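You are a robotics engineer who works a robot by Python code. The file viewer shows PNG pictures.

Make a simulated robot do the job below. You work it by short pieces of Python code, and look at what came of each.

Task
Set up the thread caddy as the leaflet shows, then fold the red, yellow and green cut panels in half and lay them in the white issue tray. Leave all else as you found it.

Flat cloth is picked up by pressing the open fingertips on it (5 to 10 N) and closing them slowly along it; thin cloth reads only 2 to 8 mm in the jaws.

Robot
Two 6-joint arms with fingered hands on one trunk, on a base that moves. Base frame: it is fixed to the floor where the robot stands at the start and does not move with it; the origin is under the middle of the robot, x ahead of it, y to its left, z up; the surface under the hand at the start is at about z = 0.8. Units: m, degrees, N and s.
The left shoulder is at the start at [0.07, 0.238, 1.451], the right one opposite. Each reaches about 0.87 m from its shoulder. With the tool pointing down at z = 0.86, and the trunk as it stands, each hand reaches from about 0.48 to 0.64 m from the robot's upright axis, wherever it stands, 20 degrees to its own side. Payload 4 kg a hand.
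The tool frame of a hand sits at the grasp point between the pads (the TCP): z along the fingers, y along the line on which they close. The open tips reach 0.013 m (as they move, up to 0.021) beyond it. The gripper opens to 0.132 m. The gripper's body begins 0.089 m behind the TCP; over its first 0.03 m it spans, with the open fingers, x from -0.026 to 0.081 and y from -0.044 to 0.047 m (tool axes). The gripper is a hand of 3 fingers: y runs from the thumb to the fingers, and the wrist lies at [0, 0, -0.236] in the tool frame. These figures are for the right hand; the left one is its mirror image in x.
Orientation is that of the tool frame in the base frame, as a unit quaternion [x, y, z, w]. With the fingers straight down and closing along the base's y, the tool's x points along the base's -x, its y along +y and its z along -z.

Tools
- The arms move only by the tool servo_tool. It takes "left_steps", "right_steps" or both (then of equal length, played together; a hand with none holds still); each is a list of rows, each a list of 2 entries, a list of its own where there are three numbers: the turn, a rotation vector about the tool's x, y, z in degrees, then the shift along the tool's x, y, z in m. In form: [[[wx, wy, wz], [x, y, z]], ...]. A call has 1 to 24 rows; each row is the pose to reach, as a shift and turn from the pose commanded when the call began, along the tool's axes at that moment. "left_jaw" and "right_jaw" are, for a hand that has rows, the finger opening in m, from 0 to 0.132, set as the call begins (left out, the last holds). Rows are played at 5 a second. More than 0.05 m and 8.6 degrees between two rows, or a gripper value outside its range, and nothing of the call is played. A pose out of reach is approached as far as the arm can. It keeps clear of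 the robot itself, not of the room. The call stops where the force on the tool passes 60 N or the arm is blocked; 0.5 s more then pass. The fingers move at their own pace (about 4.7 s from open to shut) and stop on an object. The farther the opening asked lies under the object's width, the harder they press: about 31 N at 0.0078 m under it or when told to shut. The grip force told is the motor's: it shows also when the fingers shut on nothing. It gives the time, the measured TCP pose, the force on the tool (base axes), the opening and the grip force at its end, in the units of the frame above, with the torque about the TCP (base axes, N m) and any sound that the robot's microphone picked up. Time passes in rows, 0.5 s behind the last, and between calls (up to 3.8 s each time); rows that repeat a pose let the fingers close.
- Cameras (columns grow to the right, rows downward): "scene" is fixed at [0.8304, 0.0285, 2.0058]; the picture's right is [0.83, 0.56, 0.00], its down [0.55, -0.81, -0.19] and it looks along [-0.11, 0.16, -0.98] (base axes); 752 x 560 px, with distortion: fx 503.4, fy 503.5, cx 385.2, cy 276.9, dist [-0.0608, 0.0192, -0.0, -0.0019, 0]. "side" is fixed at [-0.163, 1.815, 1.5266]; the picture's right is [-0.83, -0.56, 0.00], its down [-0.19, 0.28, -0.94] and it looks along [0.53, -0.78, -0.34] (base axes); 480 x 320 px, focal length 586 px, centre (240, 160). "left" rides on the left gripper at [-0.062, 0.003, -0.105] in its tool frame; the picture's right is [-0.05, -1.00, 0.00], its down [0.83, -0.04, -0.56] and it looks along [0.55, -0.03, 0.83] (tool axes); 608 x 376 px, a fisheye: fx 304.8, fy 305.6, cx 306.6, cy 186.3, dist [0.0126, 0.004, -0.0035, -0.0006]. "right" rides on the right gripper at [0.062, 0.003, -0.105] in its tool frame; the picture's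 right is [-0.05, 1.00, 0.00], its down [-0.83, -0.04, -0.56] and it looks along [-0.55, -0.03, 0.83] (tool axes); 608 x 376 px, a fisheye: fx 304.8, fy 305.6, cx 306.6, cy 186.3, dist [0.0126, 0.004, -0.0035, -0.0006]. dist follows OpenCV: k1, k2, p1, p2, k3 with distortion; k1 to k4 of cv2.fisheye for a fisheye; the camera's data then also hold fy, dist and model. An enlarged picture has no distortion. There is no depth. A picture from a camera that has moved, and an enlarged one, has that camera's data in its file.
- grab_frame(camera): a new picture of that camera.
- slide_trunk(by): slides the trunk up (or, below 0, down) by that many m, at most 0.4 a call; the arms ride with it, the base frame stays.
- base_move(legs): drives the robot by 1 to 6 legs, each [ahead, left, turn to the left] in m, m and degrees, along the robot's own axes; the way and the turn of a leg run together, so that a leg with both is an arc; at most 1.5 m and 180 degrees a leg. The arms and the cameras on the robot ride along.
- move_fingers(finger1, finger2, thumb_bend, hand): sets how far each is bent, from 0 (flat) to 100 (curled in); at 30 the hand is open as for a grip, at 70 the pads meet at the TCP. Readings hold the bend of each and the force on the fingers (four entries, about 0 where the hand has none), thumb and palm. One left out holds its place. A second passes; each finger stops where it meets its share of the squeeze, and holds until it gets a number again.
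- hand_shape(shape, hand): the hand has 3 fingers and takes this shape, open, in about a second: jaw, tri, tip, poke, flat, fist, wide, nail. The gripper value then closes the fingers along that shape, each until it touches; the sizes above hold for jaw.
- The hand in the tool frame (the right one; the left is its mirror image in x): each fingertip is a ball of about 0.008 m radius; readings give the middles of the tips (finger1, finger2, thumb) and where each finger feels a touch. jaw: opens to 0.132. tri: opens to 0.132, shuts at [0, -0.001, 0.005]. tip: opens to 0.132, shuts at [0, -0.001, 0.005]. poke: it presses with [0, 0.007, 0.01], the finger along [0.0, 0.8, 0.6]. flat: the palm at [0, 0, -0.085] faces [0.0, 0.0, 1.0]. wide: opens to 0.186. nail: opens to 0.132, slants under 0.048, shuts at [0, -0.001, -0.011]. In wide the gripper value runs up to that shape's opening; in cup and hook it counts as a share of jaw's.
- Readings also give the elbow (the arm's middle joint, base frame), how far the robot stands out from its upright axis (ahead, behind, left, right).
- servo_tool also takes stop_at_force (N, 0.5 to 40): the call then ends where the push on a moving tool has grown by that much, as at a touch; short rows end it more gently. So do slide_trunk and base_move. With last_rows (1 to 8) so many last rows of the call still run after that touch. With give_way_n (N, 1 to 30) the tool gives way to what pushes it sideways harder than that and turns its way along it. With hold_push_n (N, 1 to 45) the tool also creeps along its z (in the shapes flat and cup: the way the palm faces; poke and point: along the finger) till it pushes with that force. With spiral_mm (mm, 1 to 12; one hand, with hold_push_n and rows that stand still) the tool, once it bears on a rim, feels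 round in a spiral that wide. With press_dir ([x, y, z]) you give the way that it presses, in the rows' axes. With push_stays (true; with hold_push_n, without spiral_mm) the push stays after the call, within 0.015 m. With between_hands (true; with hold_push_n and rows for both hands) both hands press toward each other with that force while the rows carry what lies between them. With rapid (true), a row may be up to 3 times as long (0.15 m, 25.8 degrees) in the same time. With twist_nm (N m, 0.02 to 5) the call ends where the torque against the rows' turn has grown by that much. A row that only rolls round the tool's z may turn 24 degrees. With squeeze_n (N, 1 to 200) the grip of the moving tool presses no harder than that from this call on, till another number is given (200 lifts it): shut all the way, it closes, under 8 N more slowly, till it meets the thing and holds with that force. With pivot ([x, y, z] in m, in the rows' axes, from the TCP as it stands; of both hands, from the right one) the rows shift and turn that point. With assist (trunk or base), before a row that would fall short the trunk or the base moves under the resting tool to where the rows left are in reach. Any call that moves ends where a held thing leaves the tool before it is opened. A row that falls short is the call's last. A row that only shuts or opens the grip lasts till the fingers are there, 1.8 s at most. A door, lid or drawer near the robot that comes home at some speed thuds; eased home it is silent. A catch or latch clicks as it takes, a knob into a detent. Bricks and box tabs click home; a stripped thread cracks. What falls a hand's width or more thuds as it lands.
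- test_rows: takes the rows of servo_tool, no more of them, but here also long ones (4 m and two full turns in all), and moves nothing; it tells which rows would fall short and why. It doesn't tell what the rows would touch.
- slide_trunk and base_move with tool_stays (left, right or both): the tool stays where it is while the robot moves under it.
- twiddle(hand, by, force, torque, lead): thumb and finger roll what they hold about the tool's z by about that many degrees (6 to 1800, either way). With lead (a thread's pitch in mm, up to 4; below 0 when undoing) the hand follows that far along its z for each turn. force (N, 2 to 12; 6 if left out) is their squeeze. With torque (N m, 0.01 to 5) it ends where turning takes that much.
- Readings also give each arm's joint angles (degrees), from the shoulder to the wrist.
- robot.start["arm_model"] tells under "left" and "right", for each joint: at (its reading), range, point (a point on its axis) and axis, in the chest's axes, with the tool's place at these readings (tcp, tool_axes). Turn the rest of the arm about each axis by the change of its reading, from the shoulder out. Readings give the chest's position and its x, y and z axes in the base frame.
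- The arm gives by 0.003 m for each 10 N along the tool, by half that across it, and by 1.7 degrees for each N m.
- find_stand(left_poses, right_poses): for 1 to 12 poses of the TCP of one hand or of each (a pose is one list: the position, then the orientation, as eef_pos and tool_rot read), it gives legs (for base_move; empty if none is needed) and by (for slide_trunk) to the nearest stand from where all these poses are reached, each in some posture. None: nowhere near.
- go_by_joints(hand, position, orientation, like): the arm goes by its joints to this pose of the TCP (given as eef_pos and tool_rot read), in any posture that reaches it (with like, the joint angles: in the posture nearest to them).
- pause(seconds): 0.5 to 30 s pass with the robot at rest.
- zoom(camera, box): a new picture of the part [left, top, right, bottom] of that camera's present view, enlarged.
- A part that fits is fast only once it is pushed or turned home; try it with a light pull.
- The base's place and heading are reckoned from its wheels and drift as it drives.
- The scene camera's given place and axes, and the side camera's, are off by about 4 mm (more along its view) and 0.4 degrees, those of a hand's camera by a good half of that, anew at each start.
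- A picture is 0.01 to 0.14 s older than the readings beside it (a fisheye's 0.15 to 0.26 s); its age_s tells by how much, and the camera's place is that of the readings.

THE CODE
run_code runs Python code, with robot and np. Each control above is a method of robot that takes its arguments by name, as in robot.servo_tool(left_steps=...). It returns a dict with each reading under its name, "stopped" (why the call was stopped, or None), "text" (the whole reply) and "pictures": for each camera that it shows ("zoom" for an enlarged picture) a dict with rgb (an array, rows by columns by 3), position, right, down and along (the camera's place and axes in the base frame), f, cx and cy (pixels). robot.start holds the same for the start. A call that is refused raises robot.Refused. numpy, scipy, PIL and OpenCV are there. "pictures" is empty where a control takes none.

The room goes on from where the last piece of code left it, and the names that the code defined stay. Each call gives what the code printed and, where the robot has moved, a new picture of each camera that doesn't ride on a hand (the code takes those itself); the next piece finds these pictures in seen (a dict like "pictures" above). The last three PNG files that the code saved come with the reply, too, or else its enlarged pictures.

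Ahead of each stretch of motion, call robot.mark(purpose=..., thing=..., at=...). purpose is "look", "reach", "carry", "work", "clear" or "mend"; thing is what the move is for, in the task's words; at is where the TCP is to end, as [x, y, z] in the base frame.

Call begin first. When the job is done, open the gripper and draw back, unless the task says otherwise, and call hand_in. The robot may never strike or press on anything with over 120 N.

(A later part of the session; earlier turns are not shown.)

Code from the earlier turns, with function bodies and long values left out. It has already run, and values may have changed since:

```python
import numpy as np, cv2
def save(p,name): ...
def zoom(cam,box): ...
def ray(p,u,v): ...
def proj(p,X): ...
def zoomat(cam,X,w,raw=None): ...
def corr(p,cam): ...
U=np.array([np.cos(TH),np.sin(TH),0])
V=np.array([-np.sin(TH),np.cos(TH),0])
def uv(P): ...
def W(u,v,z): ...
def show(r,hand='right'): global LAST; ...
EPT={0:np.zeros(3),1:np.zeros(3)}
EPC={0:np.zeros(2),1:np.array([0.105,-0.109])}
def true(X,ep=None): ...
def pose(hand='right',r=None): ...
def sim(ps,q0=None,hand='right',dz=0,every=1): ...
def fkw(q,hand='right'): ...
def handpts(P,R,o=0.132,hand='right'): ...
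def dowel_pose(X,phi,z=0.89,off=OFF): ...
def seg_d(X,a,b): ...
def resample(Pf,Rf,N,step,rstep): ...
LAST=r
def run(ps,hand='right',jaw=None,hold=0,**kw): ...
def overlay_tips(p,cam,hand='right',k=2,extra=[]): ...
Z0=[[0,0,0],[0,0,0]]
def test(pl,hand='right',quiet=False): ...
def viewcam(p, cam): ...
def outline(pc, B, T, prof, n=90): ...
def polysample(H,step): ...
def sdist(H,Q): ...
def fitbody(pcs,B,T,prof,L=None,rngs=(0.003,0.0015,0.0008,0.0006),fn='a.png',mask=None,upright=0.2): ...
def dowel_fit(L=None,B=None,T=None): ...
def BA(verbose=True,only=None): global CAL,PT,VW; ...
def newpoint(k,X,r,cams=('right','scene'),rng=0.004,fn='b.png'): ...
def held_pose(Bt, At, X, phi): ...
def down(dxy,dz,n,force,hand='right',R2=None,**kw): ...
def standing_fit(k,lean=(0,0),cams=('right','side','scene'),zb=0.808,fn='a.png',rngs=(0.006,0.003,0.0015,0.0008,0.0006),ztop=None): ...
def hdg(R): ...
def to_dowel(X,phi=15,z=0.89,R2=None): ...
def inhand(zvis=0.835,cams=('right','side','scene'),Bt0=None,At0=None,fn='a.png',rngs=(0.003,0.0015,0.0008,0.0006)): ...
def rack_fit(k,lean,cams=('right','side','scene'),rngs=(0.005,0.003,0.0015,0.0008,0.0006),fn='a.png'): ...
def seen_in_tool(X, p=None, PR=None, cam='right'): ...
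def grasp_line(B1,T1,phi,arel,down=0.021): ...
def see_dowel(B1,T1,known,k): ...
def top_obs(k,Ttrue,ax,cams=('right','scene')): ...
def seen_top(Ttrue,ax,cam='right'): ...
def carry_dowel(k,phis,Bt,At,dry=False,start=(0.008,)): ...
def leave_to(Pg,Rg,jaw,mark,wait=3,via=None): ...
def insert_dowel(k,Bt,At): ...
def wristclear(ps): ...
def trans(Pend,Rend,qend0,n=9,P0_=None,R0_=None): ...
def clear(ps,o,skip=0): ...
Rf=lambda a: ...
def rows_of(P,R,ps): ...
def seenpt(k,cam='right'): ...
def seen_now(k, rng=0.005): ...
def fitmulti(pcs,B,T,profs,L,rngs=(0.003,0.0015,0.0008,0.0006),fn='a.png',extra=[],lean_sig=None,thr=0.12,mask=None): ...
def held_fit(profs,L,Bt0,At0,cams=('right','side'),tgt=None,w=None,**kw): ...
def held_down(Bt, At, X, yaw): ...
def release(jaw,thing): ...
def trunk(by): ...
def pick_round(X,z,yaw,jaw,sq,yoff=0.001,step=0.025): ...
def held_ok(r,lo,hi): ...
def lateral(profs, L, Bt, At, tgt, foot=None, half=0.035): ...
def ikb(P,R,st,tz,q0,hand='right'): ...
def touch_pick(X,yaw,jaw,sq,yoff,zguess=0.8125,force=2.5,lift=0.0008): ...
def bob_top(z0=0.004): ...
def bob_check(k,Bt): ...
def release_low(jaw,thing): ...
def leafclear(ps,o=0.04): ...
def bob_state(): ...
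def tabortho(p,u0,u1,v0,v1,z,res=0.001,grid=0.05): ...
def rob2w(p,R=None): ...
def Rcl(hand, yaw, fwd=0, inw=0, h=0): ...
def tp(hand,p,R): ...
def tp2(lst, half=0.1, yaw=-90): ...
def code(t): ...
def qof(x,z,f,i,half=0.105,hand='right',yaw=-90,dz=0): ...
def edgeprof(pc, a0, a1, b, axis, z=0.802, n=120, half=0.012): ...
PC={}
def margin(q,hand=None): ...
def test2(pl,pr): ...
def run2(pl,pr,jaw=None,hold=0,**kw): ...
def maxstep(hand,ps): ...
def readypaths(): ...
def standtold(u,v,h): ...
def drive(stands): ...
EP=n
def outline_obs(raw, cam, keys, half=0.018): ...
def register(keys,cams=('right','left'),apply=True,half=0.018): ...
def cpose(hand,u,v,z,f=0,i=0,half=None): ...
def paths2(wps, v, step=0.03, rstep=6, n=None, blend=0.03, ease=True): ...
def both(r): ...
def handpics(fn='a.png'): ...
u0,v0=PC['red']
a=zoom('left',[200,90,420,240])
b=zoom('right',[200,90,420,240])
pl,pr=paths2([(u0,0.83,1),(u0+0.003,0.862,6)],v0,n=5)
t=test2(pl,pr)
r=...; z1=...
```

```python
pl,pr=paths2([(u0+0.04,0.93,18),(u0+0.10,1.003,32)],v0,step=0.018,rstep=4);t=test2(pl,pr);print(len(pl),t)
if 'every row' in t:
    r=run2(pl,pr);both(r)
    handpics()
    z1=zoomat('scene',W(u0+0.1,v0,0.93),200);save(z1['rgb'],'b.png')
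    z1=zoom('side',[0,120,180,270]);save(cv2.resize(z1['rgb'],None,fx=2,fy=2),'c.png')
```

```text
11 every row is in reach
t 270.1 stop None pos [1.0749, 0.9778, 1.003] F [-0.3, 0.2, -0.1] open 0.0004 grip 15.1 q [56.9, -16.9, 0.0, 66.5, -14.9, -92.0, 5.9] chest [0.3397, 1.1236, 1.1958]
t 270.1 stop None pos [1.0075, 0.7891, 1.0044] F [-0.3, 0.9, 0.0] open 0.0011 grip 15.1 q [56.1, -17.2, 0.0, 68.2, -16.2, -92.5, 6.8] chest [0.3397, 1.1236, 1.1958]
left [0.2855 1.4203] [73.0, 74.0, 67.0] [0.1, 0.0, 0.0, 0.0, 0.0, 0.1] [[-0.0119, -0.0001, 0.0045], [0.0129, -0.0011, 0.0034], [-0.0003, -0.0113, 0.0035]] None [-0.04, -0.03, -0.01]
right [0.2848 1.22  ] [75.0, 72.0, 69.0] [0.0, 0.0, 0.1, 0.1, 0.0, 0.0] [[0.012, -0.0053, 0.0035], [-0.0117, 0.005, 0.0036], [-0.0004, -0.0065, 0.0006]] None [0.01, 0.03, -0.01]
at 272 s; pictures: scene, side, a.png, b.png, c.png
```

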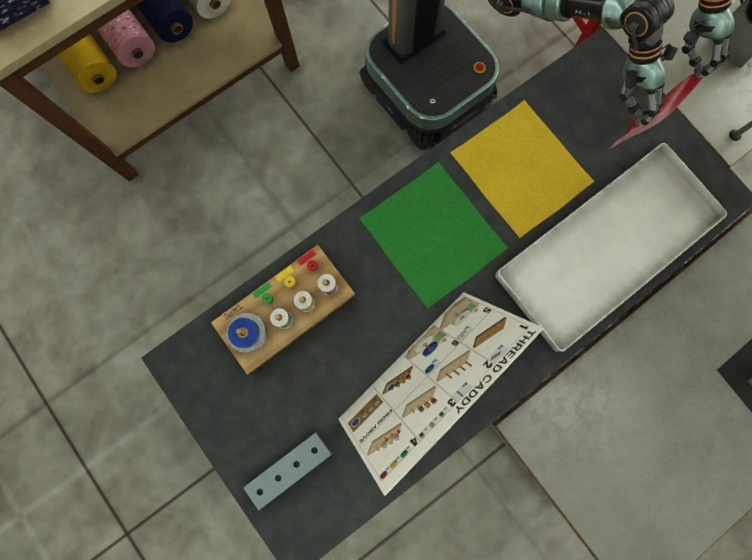

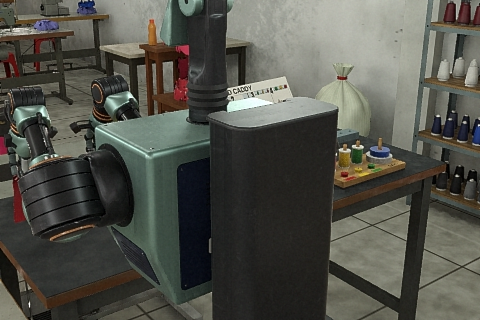

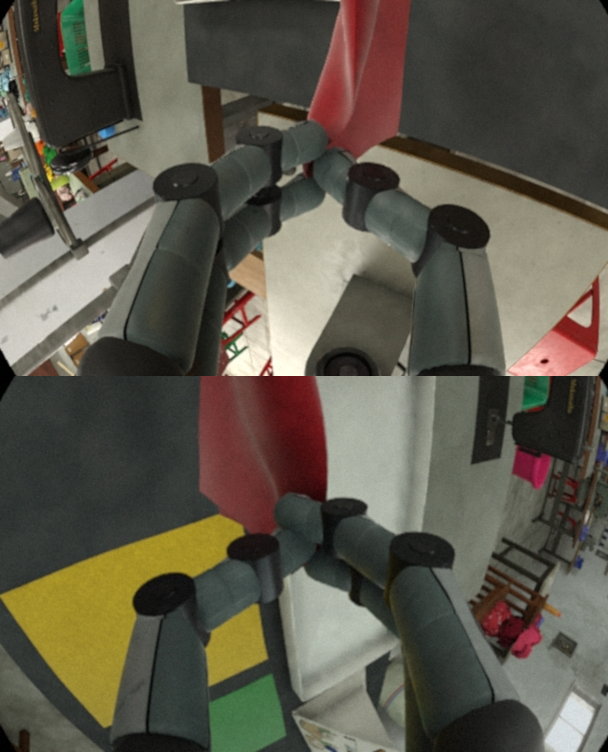

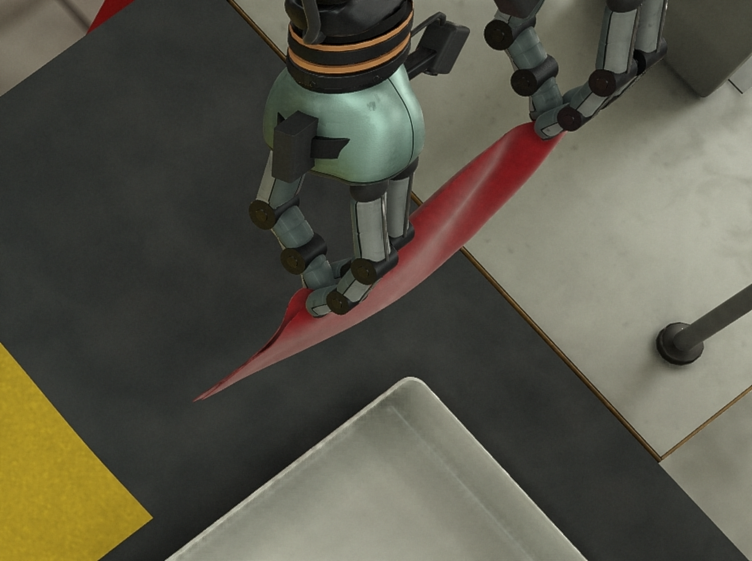

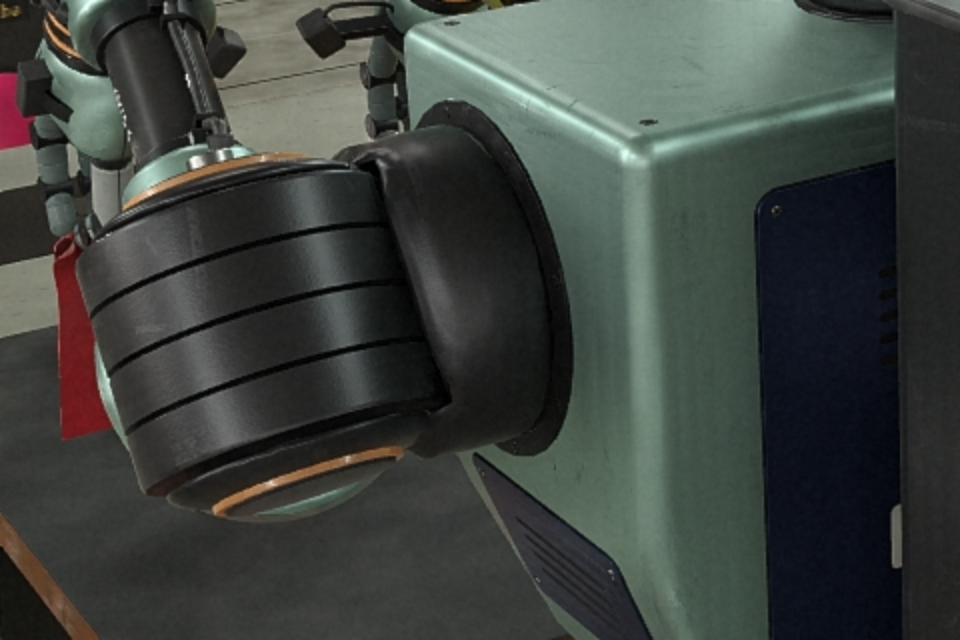

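```python
def onv(pc,u,v,vv):
    d=ray(pc,u,v);o=pc['position'];t=(vv-uv(o)[1])/(d@V);X=o+t*d;return np.r_[uv(X),X[2]]
zs=zoom('side',[0,150,60,240]);pcs=corr(zs,'side');save(cv2.resize(zs['rgb'],None,fx=2,fy=2),'a.png');print(zs['rgb'].shape)
print(onv(corr(z1,'side'),31,220,1.445),onv(corr(z1,'side'),29,119,1.445))
zc=zoomat('scene',W(0.29,1.22,0.92),80);save(zc['rgb'],'b.png')
zc2=zoomat('scene',W(u0+0.1,v0,0.93),200);print(onv(corr(zc2,'scene'),193,402,1.196))
a=zoom('left',[220,0,460,200]);b=zoom('right',[150,0,390,200]);save(np.hstack([a['rgb'],b['rgb']]),'c.png')
```

```text
(320, 480, 3)
[0.3202 1.445  0.8499] [0.2684 1.445  0.9991]
[0.2811 1.196  0.8664]
at 273 s; pictures: a.png, b.png, c.png
```

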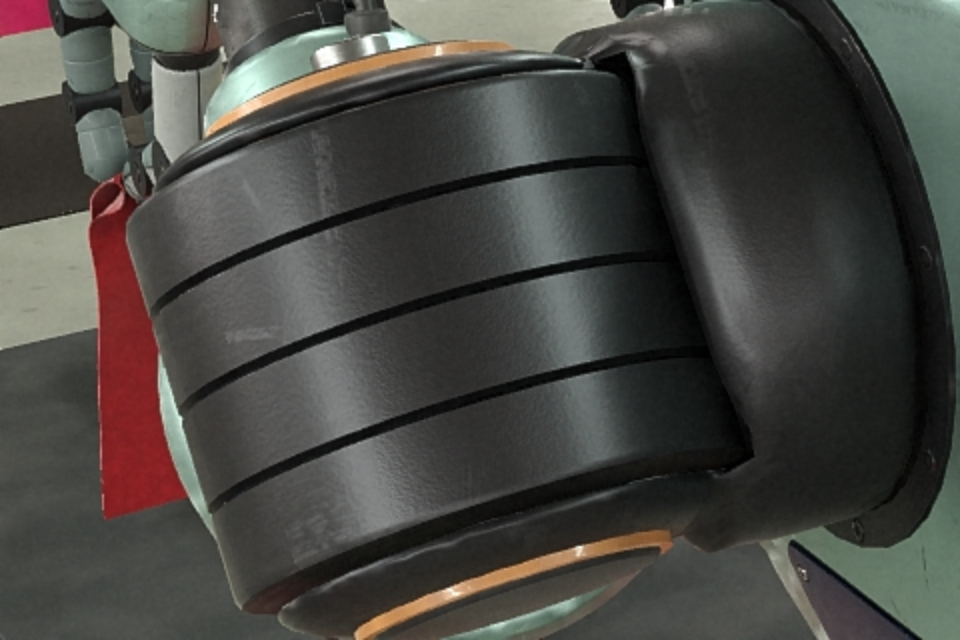

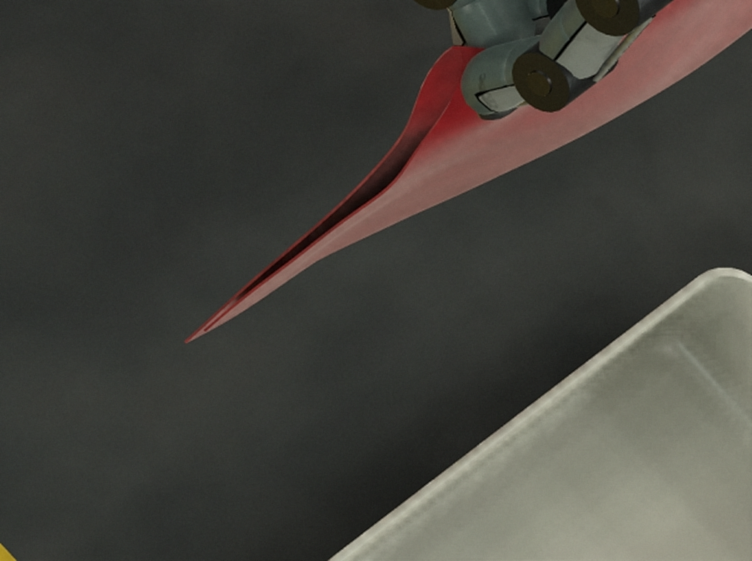

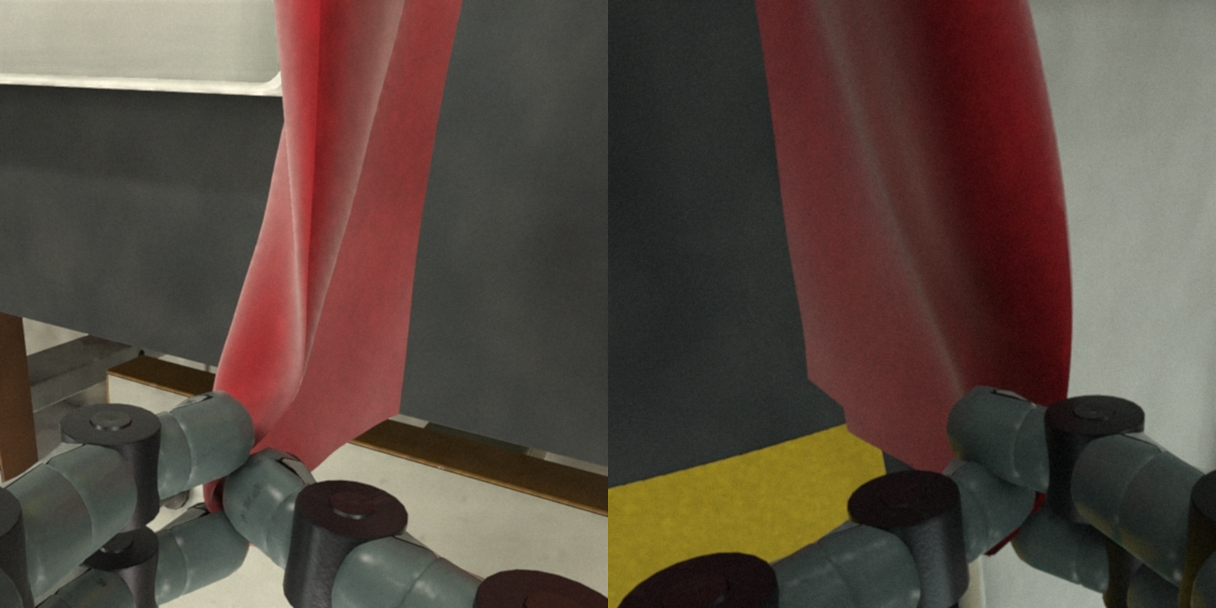

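```python
VR=1.205
robot.mark(purpose='carry',thing='red panel',at=list(cpose('right',0.415,VR,0.826)[0]))
r=drive([(-0.262,VR,0)])
n=EP+1;EPT[n]=EPT[EP].copy();EPC[n]=EPC[EP].copy();EP=n
both(r);print(uv(true(np.r_[LAST['robot x, y, heading'][:2],0])))
a,b=handpics()
z1=zoomat('scene',W(0.48,VR,0.9),220);pc=corr(z1,'scene');im=z1['rgb'].copy()
for h in('left','right'):
    P,R=pose(h)
    for t_ in r[h+'_fingertips']:
        u,v=proj(pc,true(P+R@np.array(t_)));cv2.circle(im,(int(round(u)),int(round(v))),2,(0,255,255),-1)
save(im,'b.png')
```

```text
[[ 0.2   -0.111 -0.665]] to [  0.487    0.9572 -19.465 ]
t 275.7 stop None pos [1.1576, 0.6127, 1.0049] F [0.3, 0.1, -0.2] open 0.0011 grip 15.2 q [56.1, -17.2, 0.0, 68.2, -16.3, -92.5, 6.8] chest [0.4931, 0.9536, 1.1958]
[0.4895, 0.954, -19.5]
left [0.4877 1.3044] [73.0, 74.0, 67.0] [0.0, 0.0, 0.0, 0.1, 0.0, 0.0] [[-0.0119, -0.0001, 0.0045], [0.0129, -0.0011, 0.0034], [-0.0003, -0.0113, 0.0035]] None [-0.02, 0.0, -0.01]
right [0.4851 1.1037] [75.0, 72.0, 69.0] [0.0, 0.0, 0.0, 0.1, 0.0, 0.0] [[0.012, -0.0053, 0.0035], [-0.0117, 0.005, 0.0036], [-0.0004, -0.0065, 0.0006]] None [0.02, 0.03, 0.0]
[-0.2585  1.2028]
at 277 s; pictures: scene, side, a.png, b.png
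```

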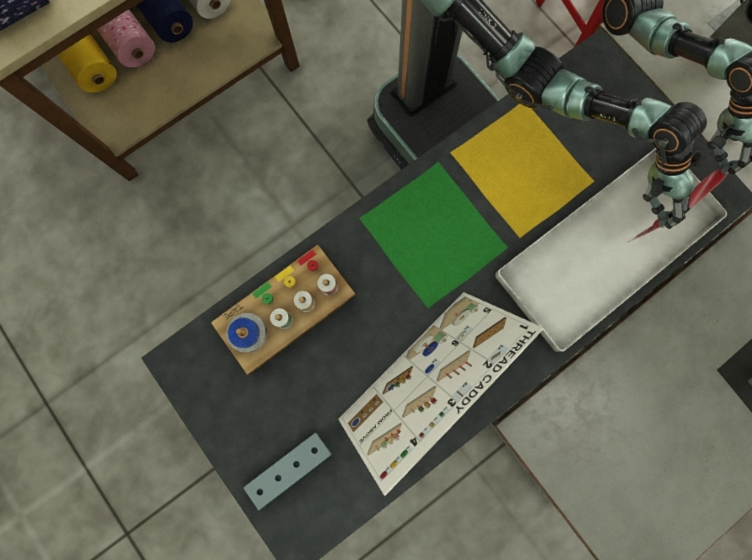

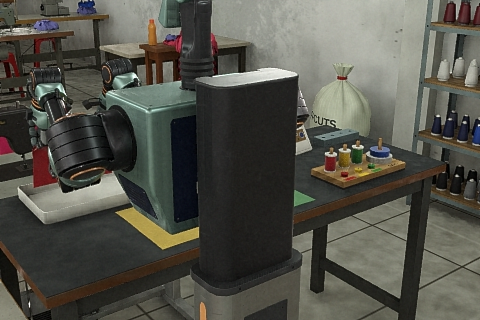

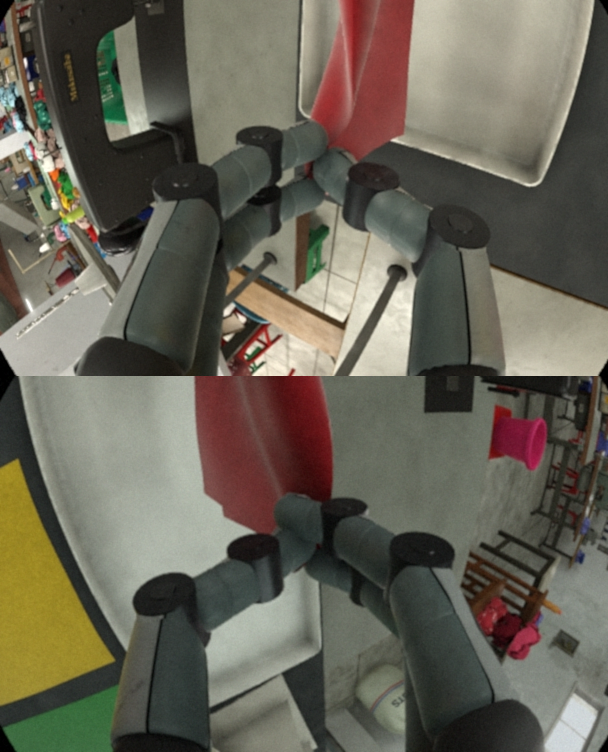

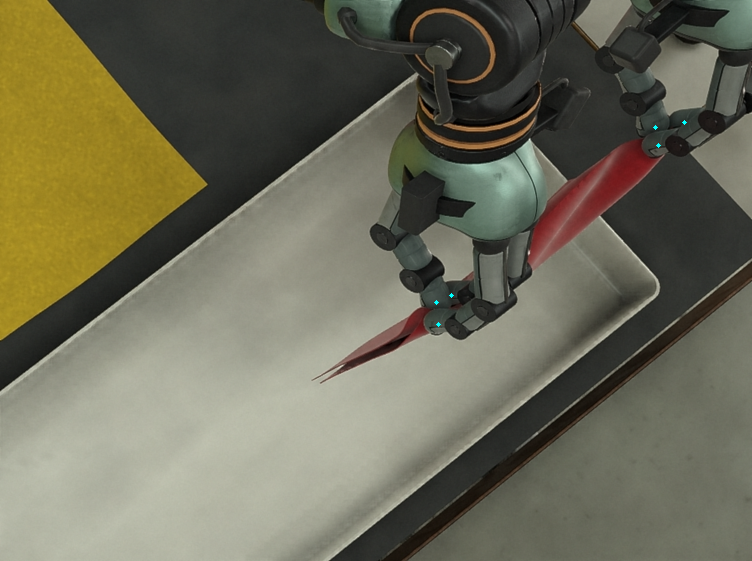

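```python
LAY=[(0.570,0.985,44),(0.570,0.952,43),(0.533,0.928,38),(0.475,0.875,27),(0.430,0.828,16)]
pl,pr=paths2(LAY,VR,step=0.016,rstep=4,blend=0.02);t=test2(pl,pr);print(len(pl),t)
sim(pr,every=3)
if 'every row' in t and len(pl)<=24:
    robot.mark(purpose='carry',thing='red panel',at=list(pr[-1][0]))
    r=run2(pl,pr);both(r)
    handpics()
    z1=zoomat('scene',W(0.48,VR,0.82),200);save(z1['rgb'],'b.png')
    z1=zoom('side',[0,140,140,233]);save(cv2.resize(z1['rgb'],None,fx=2,fy=2),'c.png')
```

```text
20 every row is in reach
0 [1.165 0.61  1.003] [ 57. -17.  65. -16. -90.   7.] m 6 
3 [1.209 0.595 0.992] [ 60. -15.  54. -15. -76.   9.] m 8 
6 [1.238 0.586 0.964] [ 63. -14.  42. -15. -63.  12.] m 9 
9 [1.208 0.596 0.931] [ 56. -15.  51. -15. -69.  10.] m 8 
12 [1.174 0.608 0.899] [ 52. -15.  56. -15. -77.   9.] m 8 
15 [1.141 0.62  0.867] [ 48. -16.  59. -15. -83.   8.] m 7 
18 [1.11  0.631 0.832] [ 47. -15.  57. -13. -88.   8.] m 8 
19 [1.106 0.632 0.828] [ 47. -15.  57. -13. -89.   8.] m 8 
t 282.5 stop None pos [1.1735, 0.8205, 0.8273] F [0.2, -0.2, 0.2] open 0.0 grip 15.0 q [46.1, -15.5, 0.0, 58.2, -13.2, -89.1, 7.9] chest [0.4934, 0.9534, 1.1958]
t 282.5 stop None pos [1.1069, 0.6327, 0.8275] F [0.3, 0.2, 0.0] open 0.0011 grip 14.7 q [46.2, -15.7, 0.0, 58.1, -13.6, -89.2, 8.1] chest [0.4934, 0.9534, 1.1958]
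left [0.4309 1.3049] [73.0, 74.0, 67.0] [0.0, 0.0, 0.1, 0.0, 0.0, 0.0] [[-0.0119, -0.0001, 0.0045], [0.0129, -0.0011, 0.0034], [-0.0003, -0.0113, 0.0035]] None [0.01, 0.04, 0.0]
right [0.4307 1.1056] [75.0, 72.0, 69.0] [0.1, 0.1, 0.0, 0.0, 0.0, 0.0] [[0.012, -0.0053, 0.0035], [-0.0117, 0.005, 0.0036], [-0.0004, -0.0065, 0.0006]] None [-0.02, 0.05, -0.01]
at 282 s; pictures: scene, side, a.png, b.png, c.png
```

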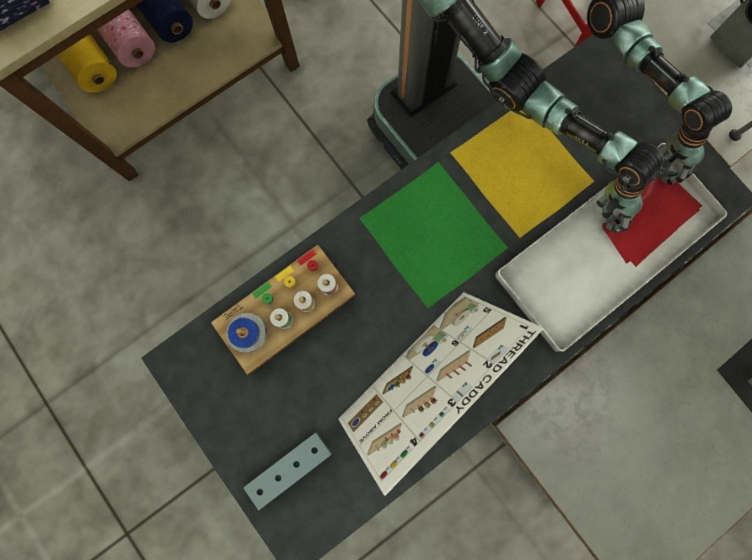

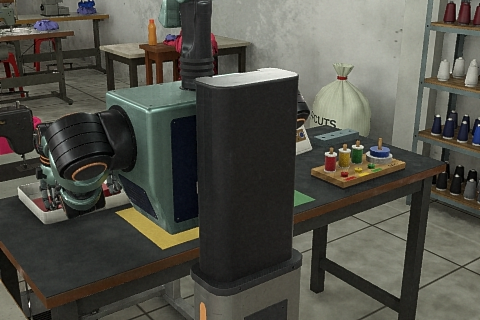

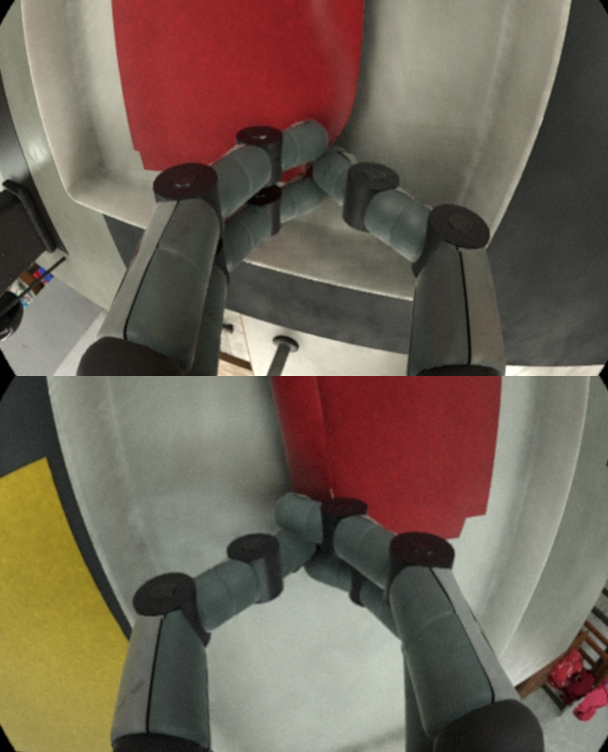

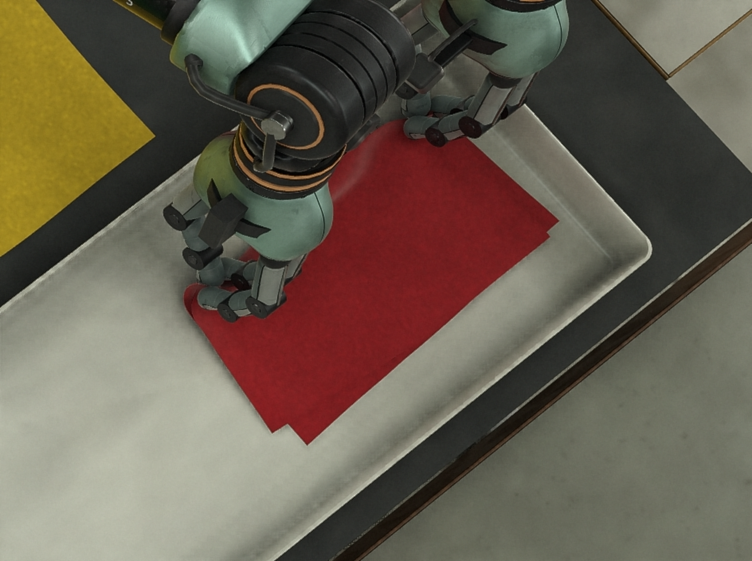

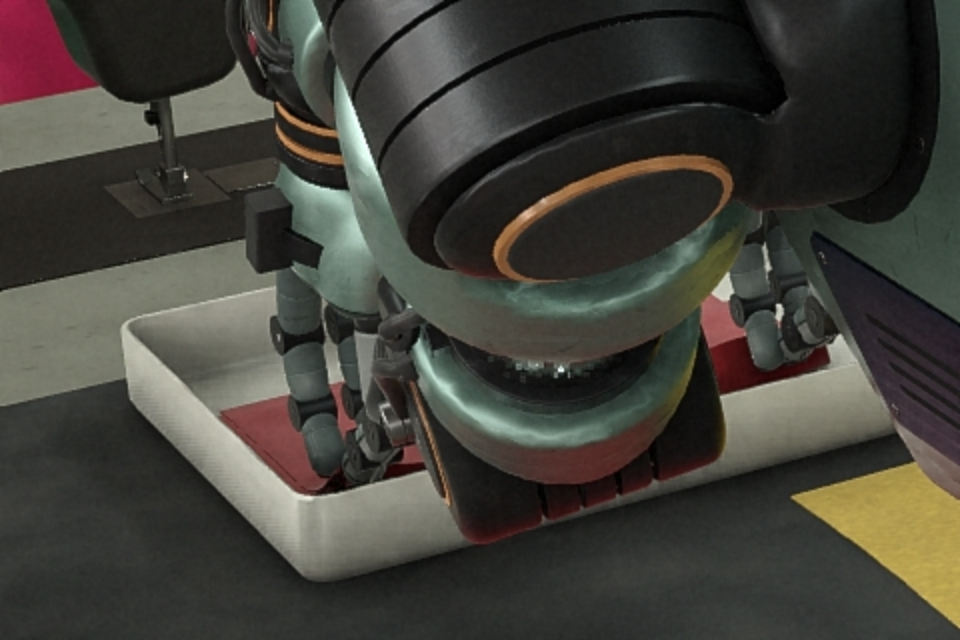

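```python
robot.mark(purpose='clear',thing='red panel',at=list(cpose('right',0.415,VR,0.89)[0]))
r=robot.servo_tool(left_steps=[Z0],right_steps=[Z0],left_jaw=0.026,right_jaw=0.026);show(r,'left');show(r);both(r)
a,b=handpics('c.png')
if min(r['left_opening'],r['right_opening'])>0.02:
    pl,pr=paths2([(0.428,0.85,15),(0.418,0.885,12)],VR,n=5);t=test2(pl,pr);print(t)
    if 'every row' in t:
        r=run2(pl,pr,jaw=0.055);both(r)
        handpics()
        z1=zoomat('scene',W(0.48,VR,0.82),200);save(z1['rgb'],'b.png')
```

```text
t 283.4 stop None pos [1.1737, 0.8207, 0.8277] F [0.2, 0.0, 0.1] open 0.0251 grip 0.0 q [46.1, -15.5, 0.0, 58.2, -13.2, -89.1, 7.9] chest [0.4933, 0.9535, 1.1958]
   > left_mean force: [0.17, -0.16, 0.08]
   > right_mean force: [0.28, 0.08, 0.06]
t 283.4 stop None pos [1.1067, 0.6326, 0.8274] F [0.2, 0.0, 0.0] open 0.027 grip 0.0 q [46.1, -15.7, 0.0, 58.2, -13.6, -89.2, 8.1] chest [0.4933, 0.9535, 1.1958]
   > left_mean force: [0.17, -0.16, 0.08]
   > right_mean force: [0.28, 0.08, 0.06]
left [0.431  1.3051] [62.0, 62.0, 63.0] [0.0, 0.1, 0.1, 0.1, 0.0, 0.1] [[-0.0124, 0.0203, 0.0062], [0.012, 0.0205, 0.0055], [0.0003, -0.022, 0.0039]] None [0.0, 0.03, 0.0]
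right [0.4305 1.1055] [63.0, 62.0, 62.0] [0.0, 0.0, 0.0, 0.0, 0.0, 0.1] [[0.012, 0.0198, 0.0053], [-0.0119, 0.0205, 0.0061], [-0.0002, -0.022, 0.0039]] None [0.02, 0.04, 0.0]
every row is in reach
t 285.0 stop None pos [1.1607, 0.8244, 0.8847] F [0.1, -0.1, -0.2] open 0.0536 grip 0.2 q [50.0, -16.4, 0.0, 62.4, -13.4, -100.8, 7.3] chest [0.4933, 0.9535, 1.1958]
t 285.0 stop None pos [1.0943, 0.636, 0.885] F [0.3, -0.1, 0.1] open 0.0547 grip 0.1 q [50.0, -16.1, 0.0, 62.4, -12.9, -101.0, 7.9] chest [0.4933, 0.9535, 1.1958]
left [0.4175 1.3043] [53.0, 54.0, 54.0] [0.0, 0.1, 0.1, 0.1, 0.0, 0.0] [[-0.0115, 0.0353, 0.0051], [0.012, 0.0352, 0.0044], [-0.0002, -0.0354, 0.0047]] None [0.01, 0.02, -0.01]
right [0.4177 1.1045] [53.0, 54.0, 53.0] [0.0, 0.0, 0.0, 0.1, 0.0, 0.0] [[0.0114, 0.0361, 0.0045], [-0.0119, 0.0346, 0.0044], [-0.0003, -0.037, 0.0045]] None [0.02, 0.06, -0.01]
at 285 s; pictures: scene, side, c.png, a.png, b.png
```

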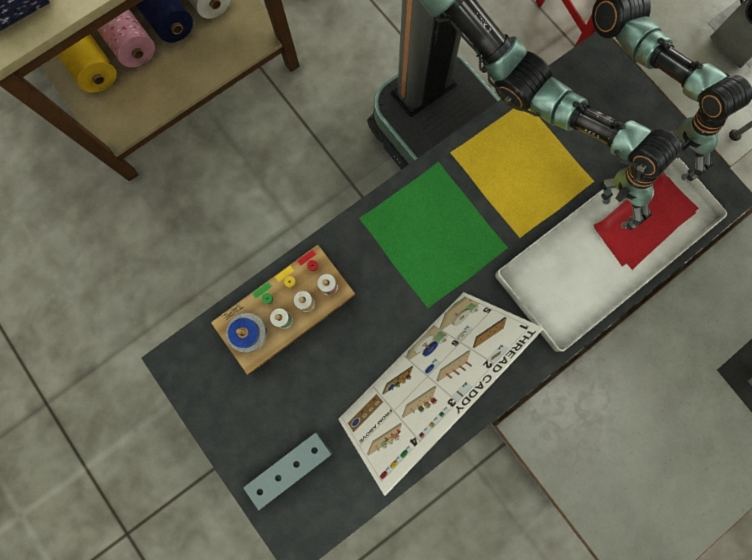

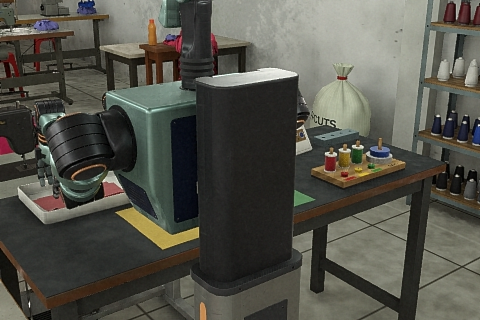

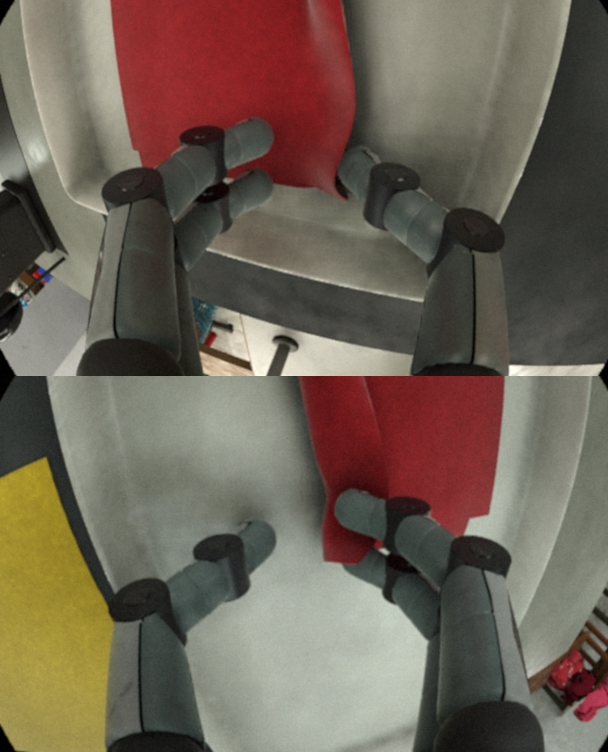

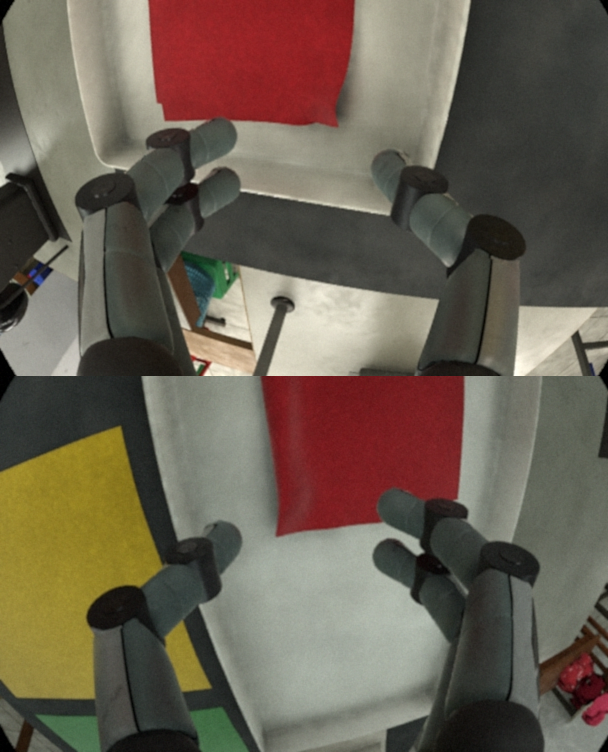

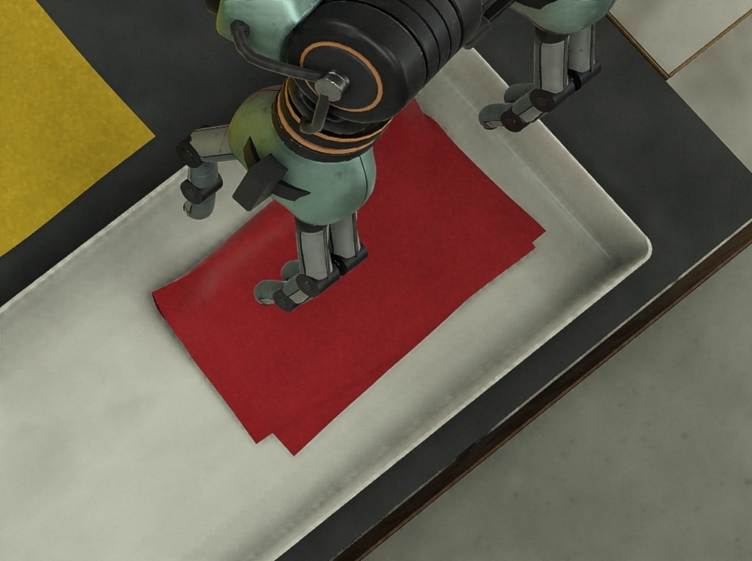

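```python
XP=0.642
u0,v0=PC['yellow']
robot.mark(purpose='reach',thing='yellow panel',at=list(cpose('right',u0,v0,0.815)[0]))
r=drive([(u0-XP,v0,0)])
n=EP+1;EPT[n]=EPT[EP].copy();EPC[n]=EPC[EP].copy();EP=n
raws=register(['yellow','green'],half=0.014)
save(np.vstack([raws['left']['rgb'],raws['right']['rgb']]),'a.png')
def trayview(fn='b.png',z=0.808):
    z1=zoomat('scene',W(0.47,1.08,0.82),290);save(tabortho(corr(z1,'scene'),0.32,0.63,0.76,1.40,z,res=0.0006),fn)
trayview()
```

```text
[[-0.199 -0.171  0.035]] to [  0.2452   0.8591 -19.465 ]
t 287.0 stop None pos [0.852, 0.5426, 0.8836] F [0.1, 0.0, -0.1] open 0.0547 grip 0.0 q [50.2, -16.1, 0.0, 62.2, -12.8, -100.9, 8.0] chest [0.2498, 0.8583, 1.1957]
[0.2449, 0.857, -19.2]
right {('yellow', 'near'): (8, 2.3), ('yellow', 'far'): (8, -1.6), ('yellow', 'right'): (20, 0.6), ('green', 'far'): (20, -0.2), ('green', 'left'): (10, 1.3)}
left {('yellow', 'near'): (7, 2.8), ('yellow', 'far'): (8, -0.6), ('yellow', 'left'): (20, -1.7)}
EPT [ 0.0014  0.0157 -0.0104] hands [0.2164 1.1327] [0.2174 0.9314] base [-0.4596  1.0263] 0.19613660596500537
at 287 s; pictures: scene, side, a.png, b.png
```

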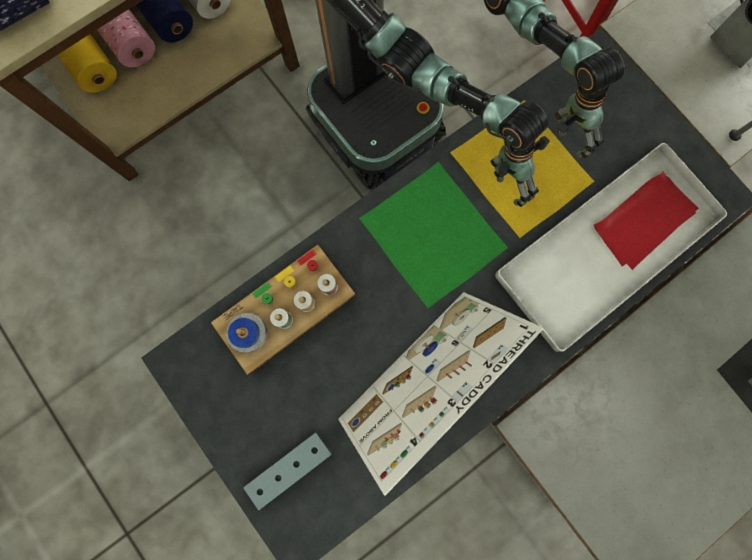

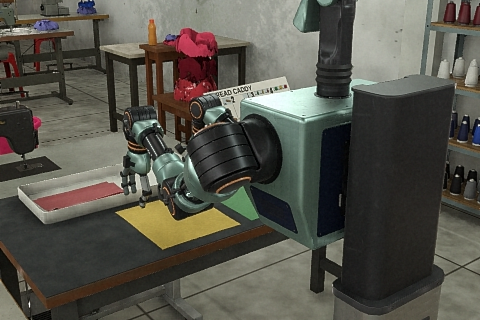

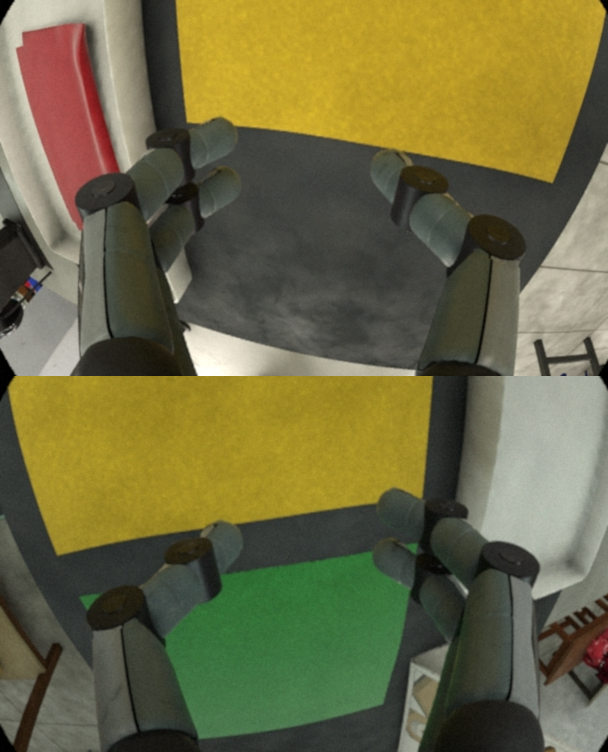

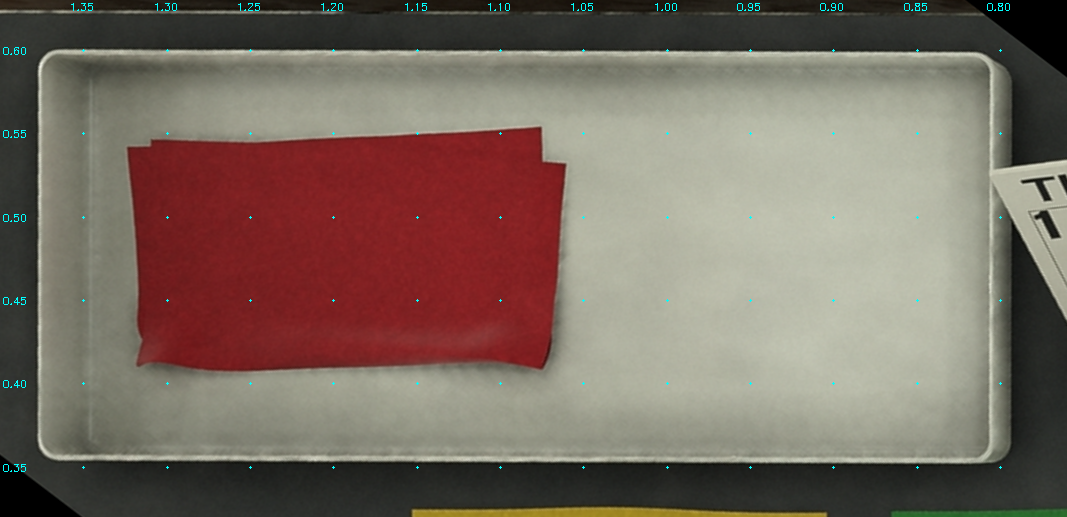

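```python
pl,pr=paths2([(u0+0.004,0.845,4),(u0,0.818,0.8)],v0,n=6);t=test2(pl,pr);print(t)
if 'every row' in t:
    r=run2(pl,pr);both(r)
    r=robot.servo_tool(left_steps=[Z0]*5,right_steps=[Z0]*5,hold_push_n=7);show(r,'left');show(r);both(r)
    def tiltof(h):
        z=pose(h)[1][:,2];return np.round(np.degrees([z@U,z@V]),2)
    print(tiltof('left'),tiltof('right'))
    raws=register(['yellow'],half=0.01,apply=False)
    save(np.vstack([raws['left']['rgb'],raws['right']['rgb']]),'a.png')
```

```text
every row is in reach
t 289.3 stop None pos [0.8865, 0.7421, 0.8193] F [0.5, -0.3, 0.2] open 0.0536 grip 0.0 q [50.9, -14.7, 0.0, 50.0, -9.8, -100.7, 9.2] chest [0.247, 0.8572, 1.1958]
t 289.3 stop None pos [0.8203, 0.5534, 0.8191] F [0.0, 0.0, -0.2] open 0.0547 grip 0.1 q [50.3, -14.7, 0.0, 51.0, -9.6, -100.8, 9.8] chest [0.247, 0.8572, 1.1958]
left [0.1837 1.131 ] [53.0, 53.0, 54.0] [0.1, 0.0, 0.0, 0.0, 0.0, 0.0] [[-0.0115, 0.0353, 0.0051], [0.012, 0.0352, 0.0044], [-0.0002, -0.0354, 0.0047]] None [0.05, 0.1, 0.0]
right [0.1839 0.9311] [53.0, 54.0, 53.0] [0.0, 0.0, 0.0, 0.0, 0.1, 0.0] [[0.0114, 0.0361, 0.0045], [-0.0119, 0.0346, 0.0044], [-0.0003, -0.037, 0.0045]] None [0.0, 0.0, -0.01]
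t 290.4 stop None pos [0.8861, 0.7421, 0.8149] F [0.2, -0.7, 6.4] open 0.0543 grip 0.0 q [51.1, -14.5, 0.0, 48.5, -9.6, -99.6, 9.3] chest [0.2451, 0.8576, 1.196]
   > left_mean force: [0.28, -0.42, 3.39]
   > right_mean force: [0.2, -0.16, 2.98]
t 290.4 stop None pos [0.8197, 0.5534, 0.8142] F [-0.3, -0.4, 6.9] open 0.0547 grip 0.0 q [50.5, -14.5, 0.0, 49.4, -9.4, -99.7, 9.9] chest [0.2451, 0.8576, 1.196]
   > left_mean force: [0.28, -0.42, 3.39]
   > right_mean force: [0.2, -0.16, 2.98]
left [0.1833 1.1309] [53.0, 54.0, 54.0] [0.0, 0.1, 0.1, 0.1, 0.0, 0.0] [[-0.0115, 0.0353, 0.0051], [0.012, 0.0352, 0.0044], [-0.0002, -0.0363, 0.0032]] None [0.11, 0.18, 0.0]
right [0.1834 0.9309] [53.0, 54.0, 53.0] [0.0, 0.0, 0.0, 0.0, 0.1, 0.0] [[0.0114, 0.0361, 0.0045], [-0.0119, 0.0346, 0.0044], [-0.0003, -0.037, 0.0045]] None [0.02, 0.26, 0.02]
[0.77 0.29] [0.96 0.15]
right {('yellow', 'near'): (10, 0.4), ('yellow', 'far'): (9, -1.5), ('yellow', 'right'): (12, 0.3)}
left {('yellow', 'near'): (9, 0.2), ('yellow', 'far'): (10, 0.3), ('yellow', 'left'): (11, -0.4)}
EPT [ 0.0014  0.0157 -0.0104] hands [0.1833 1.1309] [0.1834 0.9309] base [-0.4601  1.0261] 0.19613660596500537
at 290 s; pictures: scene, side, a.png
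```

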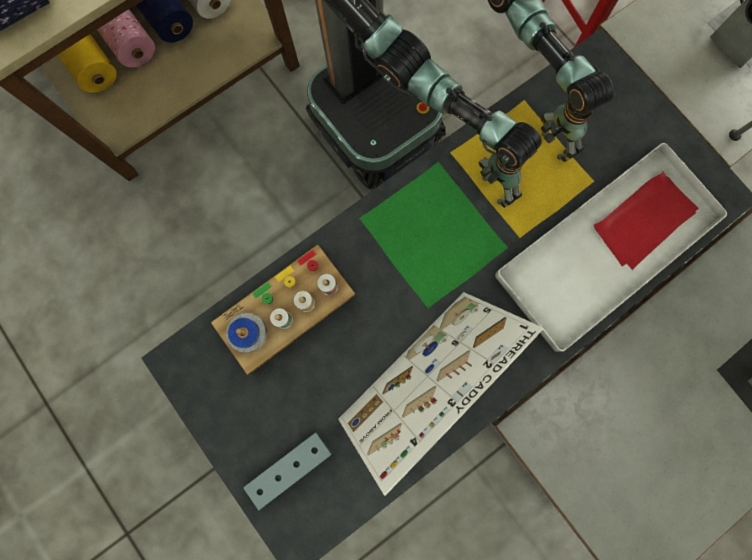

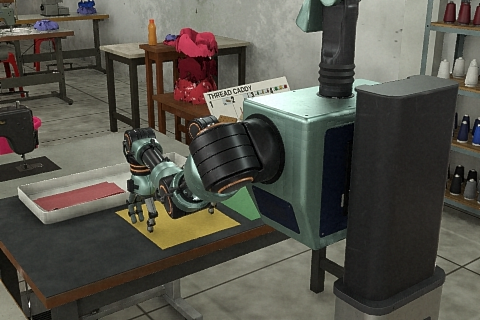

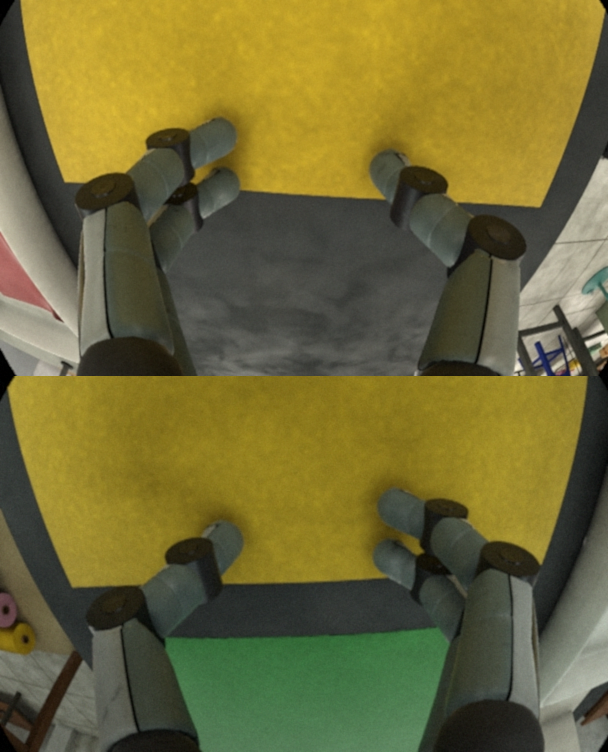

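```python
def closerows(d0,n=11):
    ramp=np.interp(np.arange(n),[0,3,6,n-1],[0,0,0.4,1.0])
    return [[[float(d0-x),0,0],[0,0,0]] for x in ramp]
robot.mark(purpose='work',thing='yellow panel',at=list(pose()[0]))
r=robot.servo_tool(left_steps=closerows(0.1),right_steps=closerows(0.35),left_jaw=0,right_jaw=0,hold_push_n=8,squeeze_n=15);show(r,'left');show(r);both(r)
handpics()
z1=zoomat('scene',W(u0,v0,0.82),200);save(tabortho(corr(z1,'scene'),0.0,0.36,v0-0.18,v0+0.18,0.802,res=0.0005),'b.png')
z1=zoomat('side',W(u0,v0,0.82),160);save(cv2.resize(z1['rgb'],None,fx=2,fy=2),'c.png')
```

```text
t 293.1 stop stopped in row 11 (left hand): the held thing left the tool; the commanded pose is now the measured one pos [0.8865, 0.7423, 0.8147] F [1.6, -0.7, 4.2] open 0.0205 grip 0.0 q [50.4, -14.5, 0.0, 49.9, -9.6, -99.8, 9.3] chest [0.246, 0.8576, 1.1957]
t 293.1 stop stopped in row 11 (left hand): the held thing left the tool; the commanded pose is now the measured one pos [0.8197, 0.5532, 0.815] F [-0.7, 0.6, 2.5] open 0.0236 grip 0.1 q [50.1, -14.6, 0.0, 50.5, -9.5, -100.0, 9.8] chest [0.246, 0.8576, 1.1957]
left [0.1837 1.1312] [67.0, 70.0, 60.0] [0.1, 0.0, 0.0, 0.0, 0.0, 0.0] [[-0.0123, 0.0131, 0.0047], [0.0118, 0.0094, 0.0052], [0.0003, -0.0241, 0.0033]] None [-0.01, -0.02, -0.01]
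right [0.1834 0.9307] [58.0, 65.0, 64.0] [0.0, 0.0, 0.0, 0.0, 1.5, 0.0] [[0.0116, 0.0276, 0.0048], [-0.0114, 0.0161, 0.0047], [-0.0001, -0.0187, 0.0035]] [None, None, [-0.0022, -0.0221, 0.0152]] [-0.02, 0.09, 0.0]
at 293 s; pictures: scene, side, a.png, b.png, c.png
```

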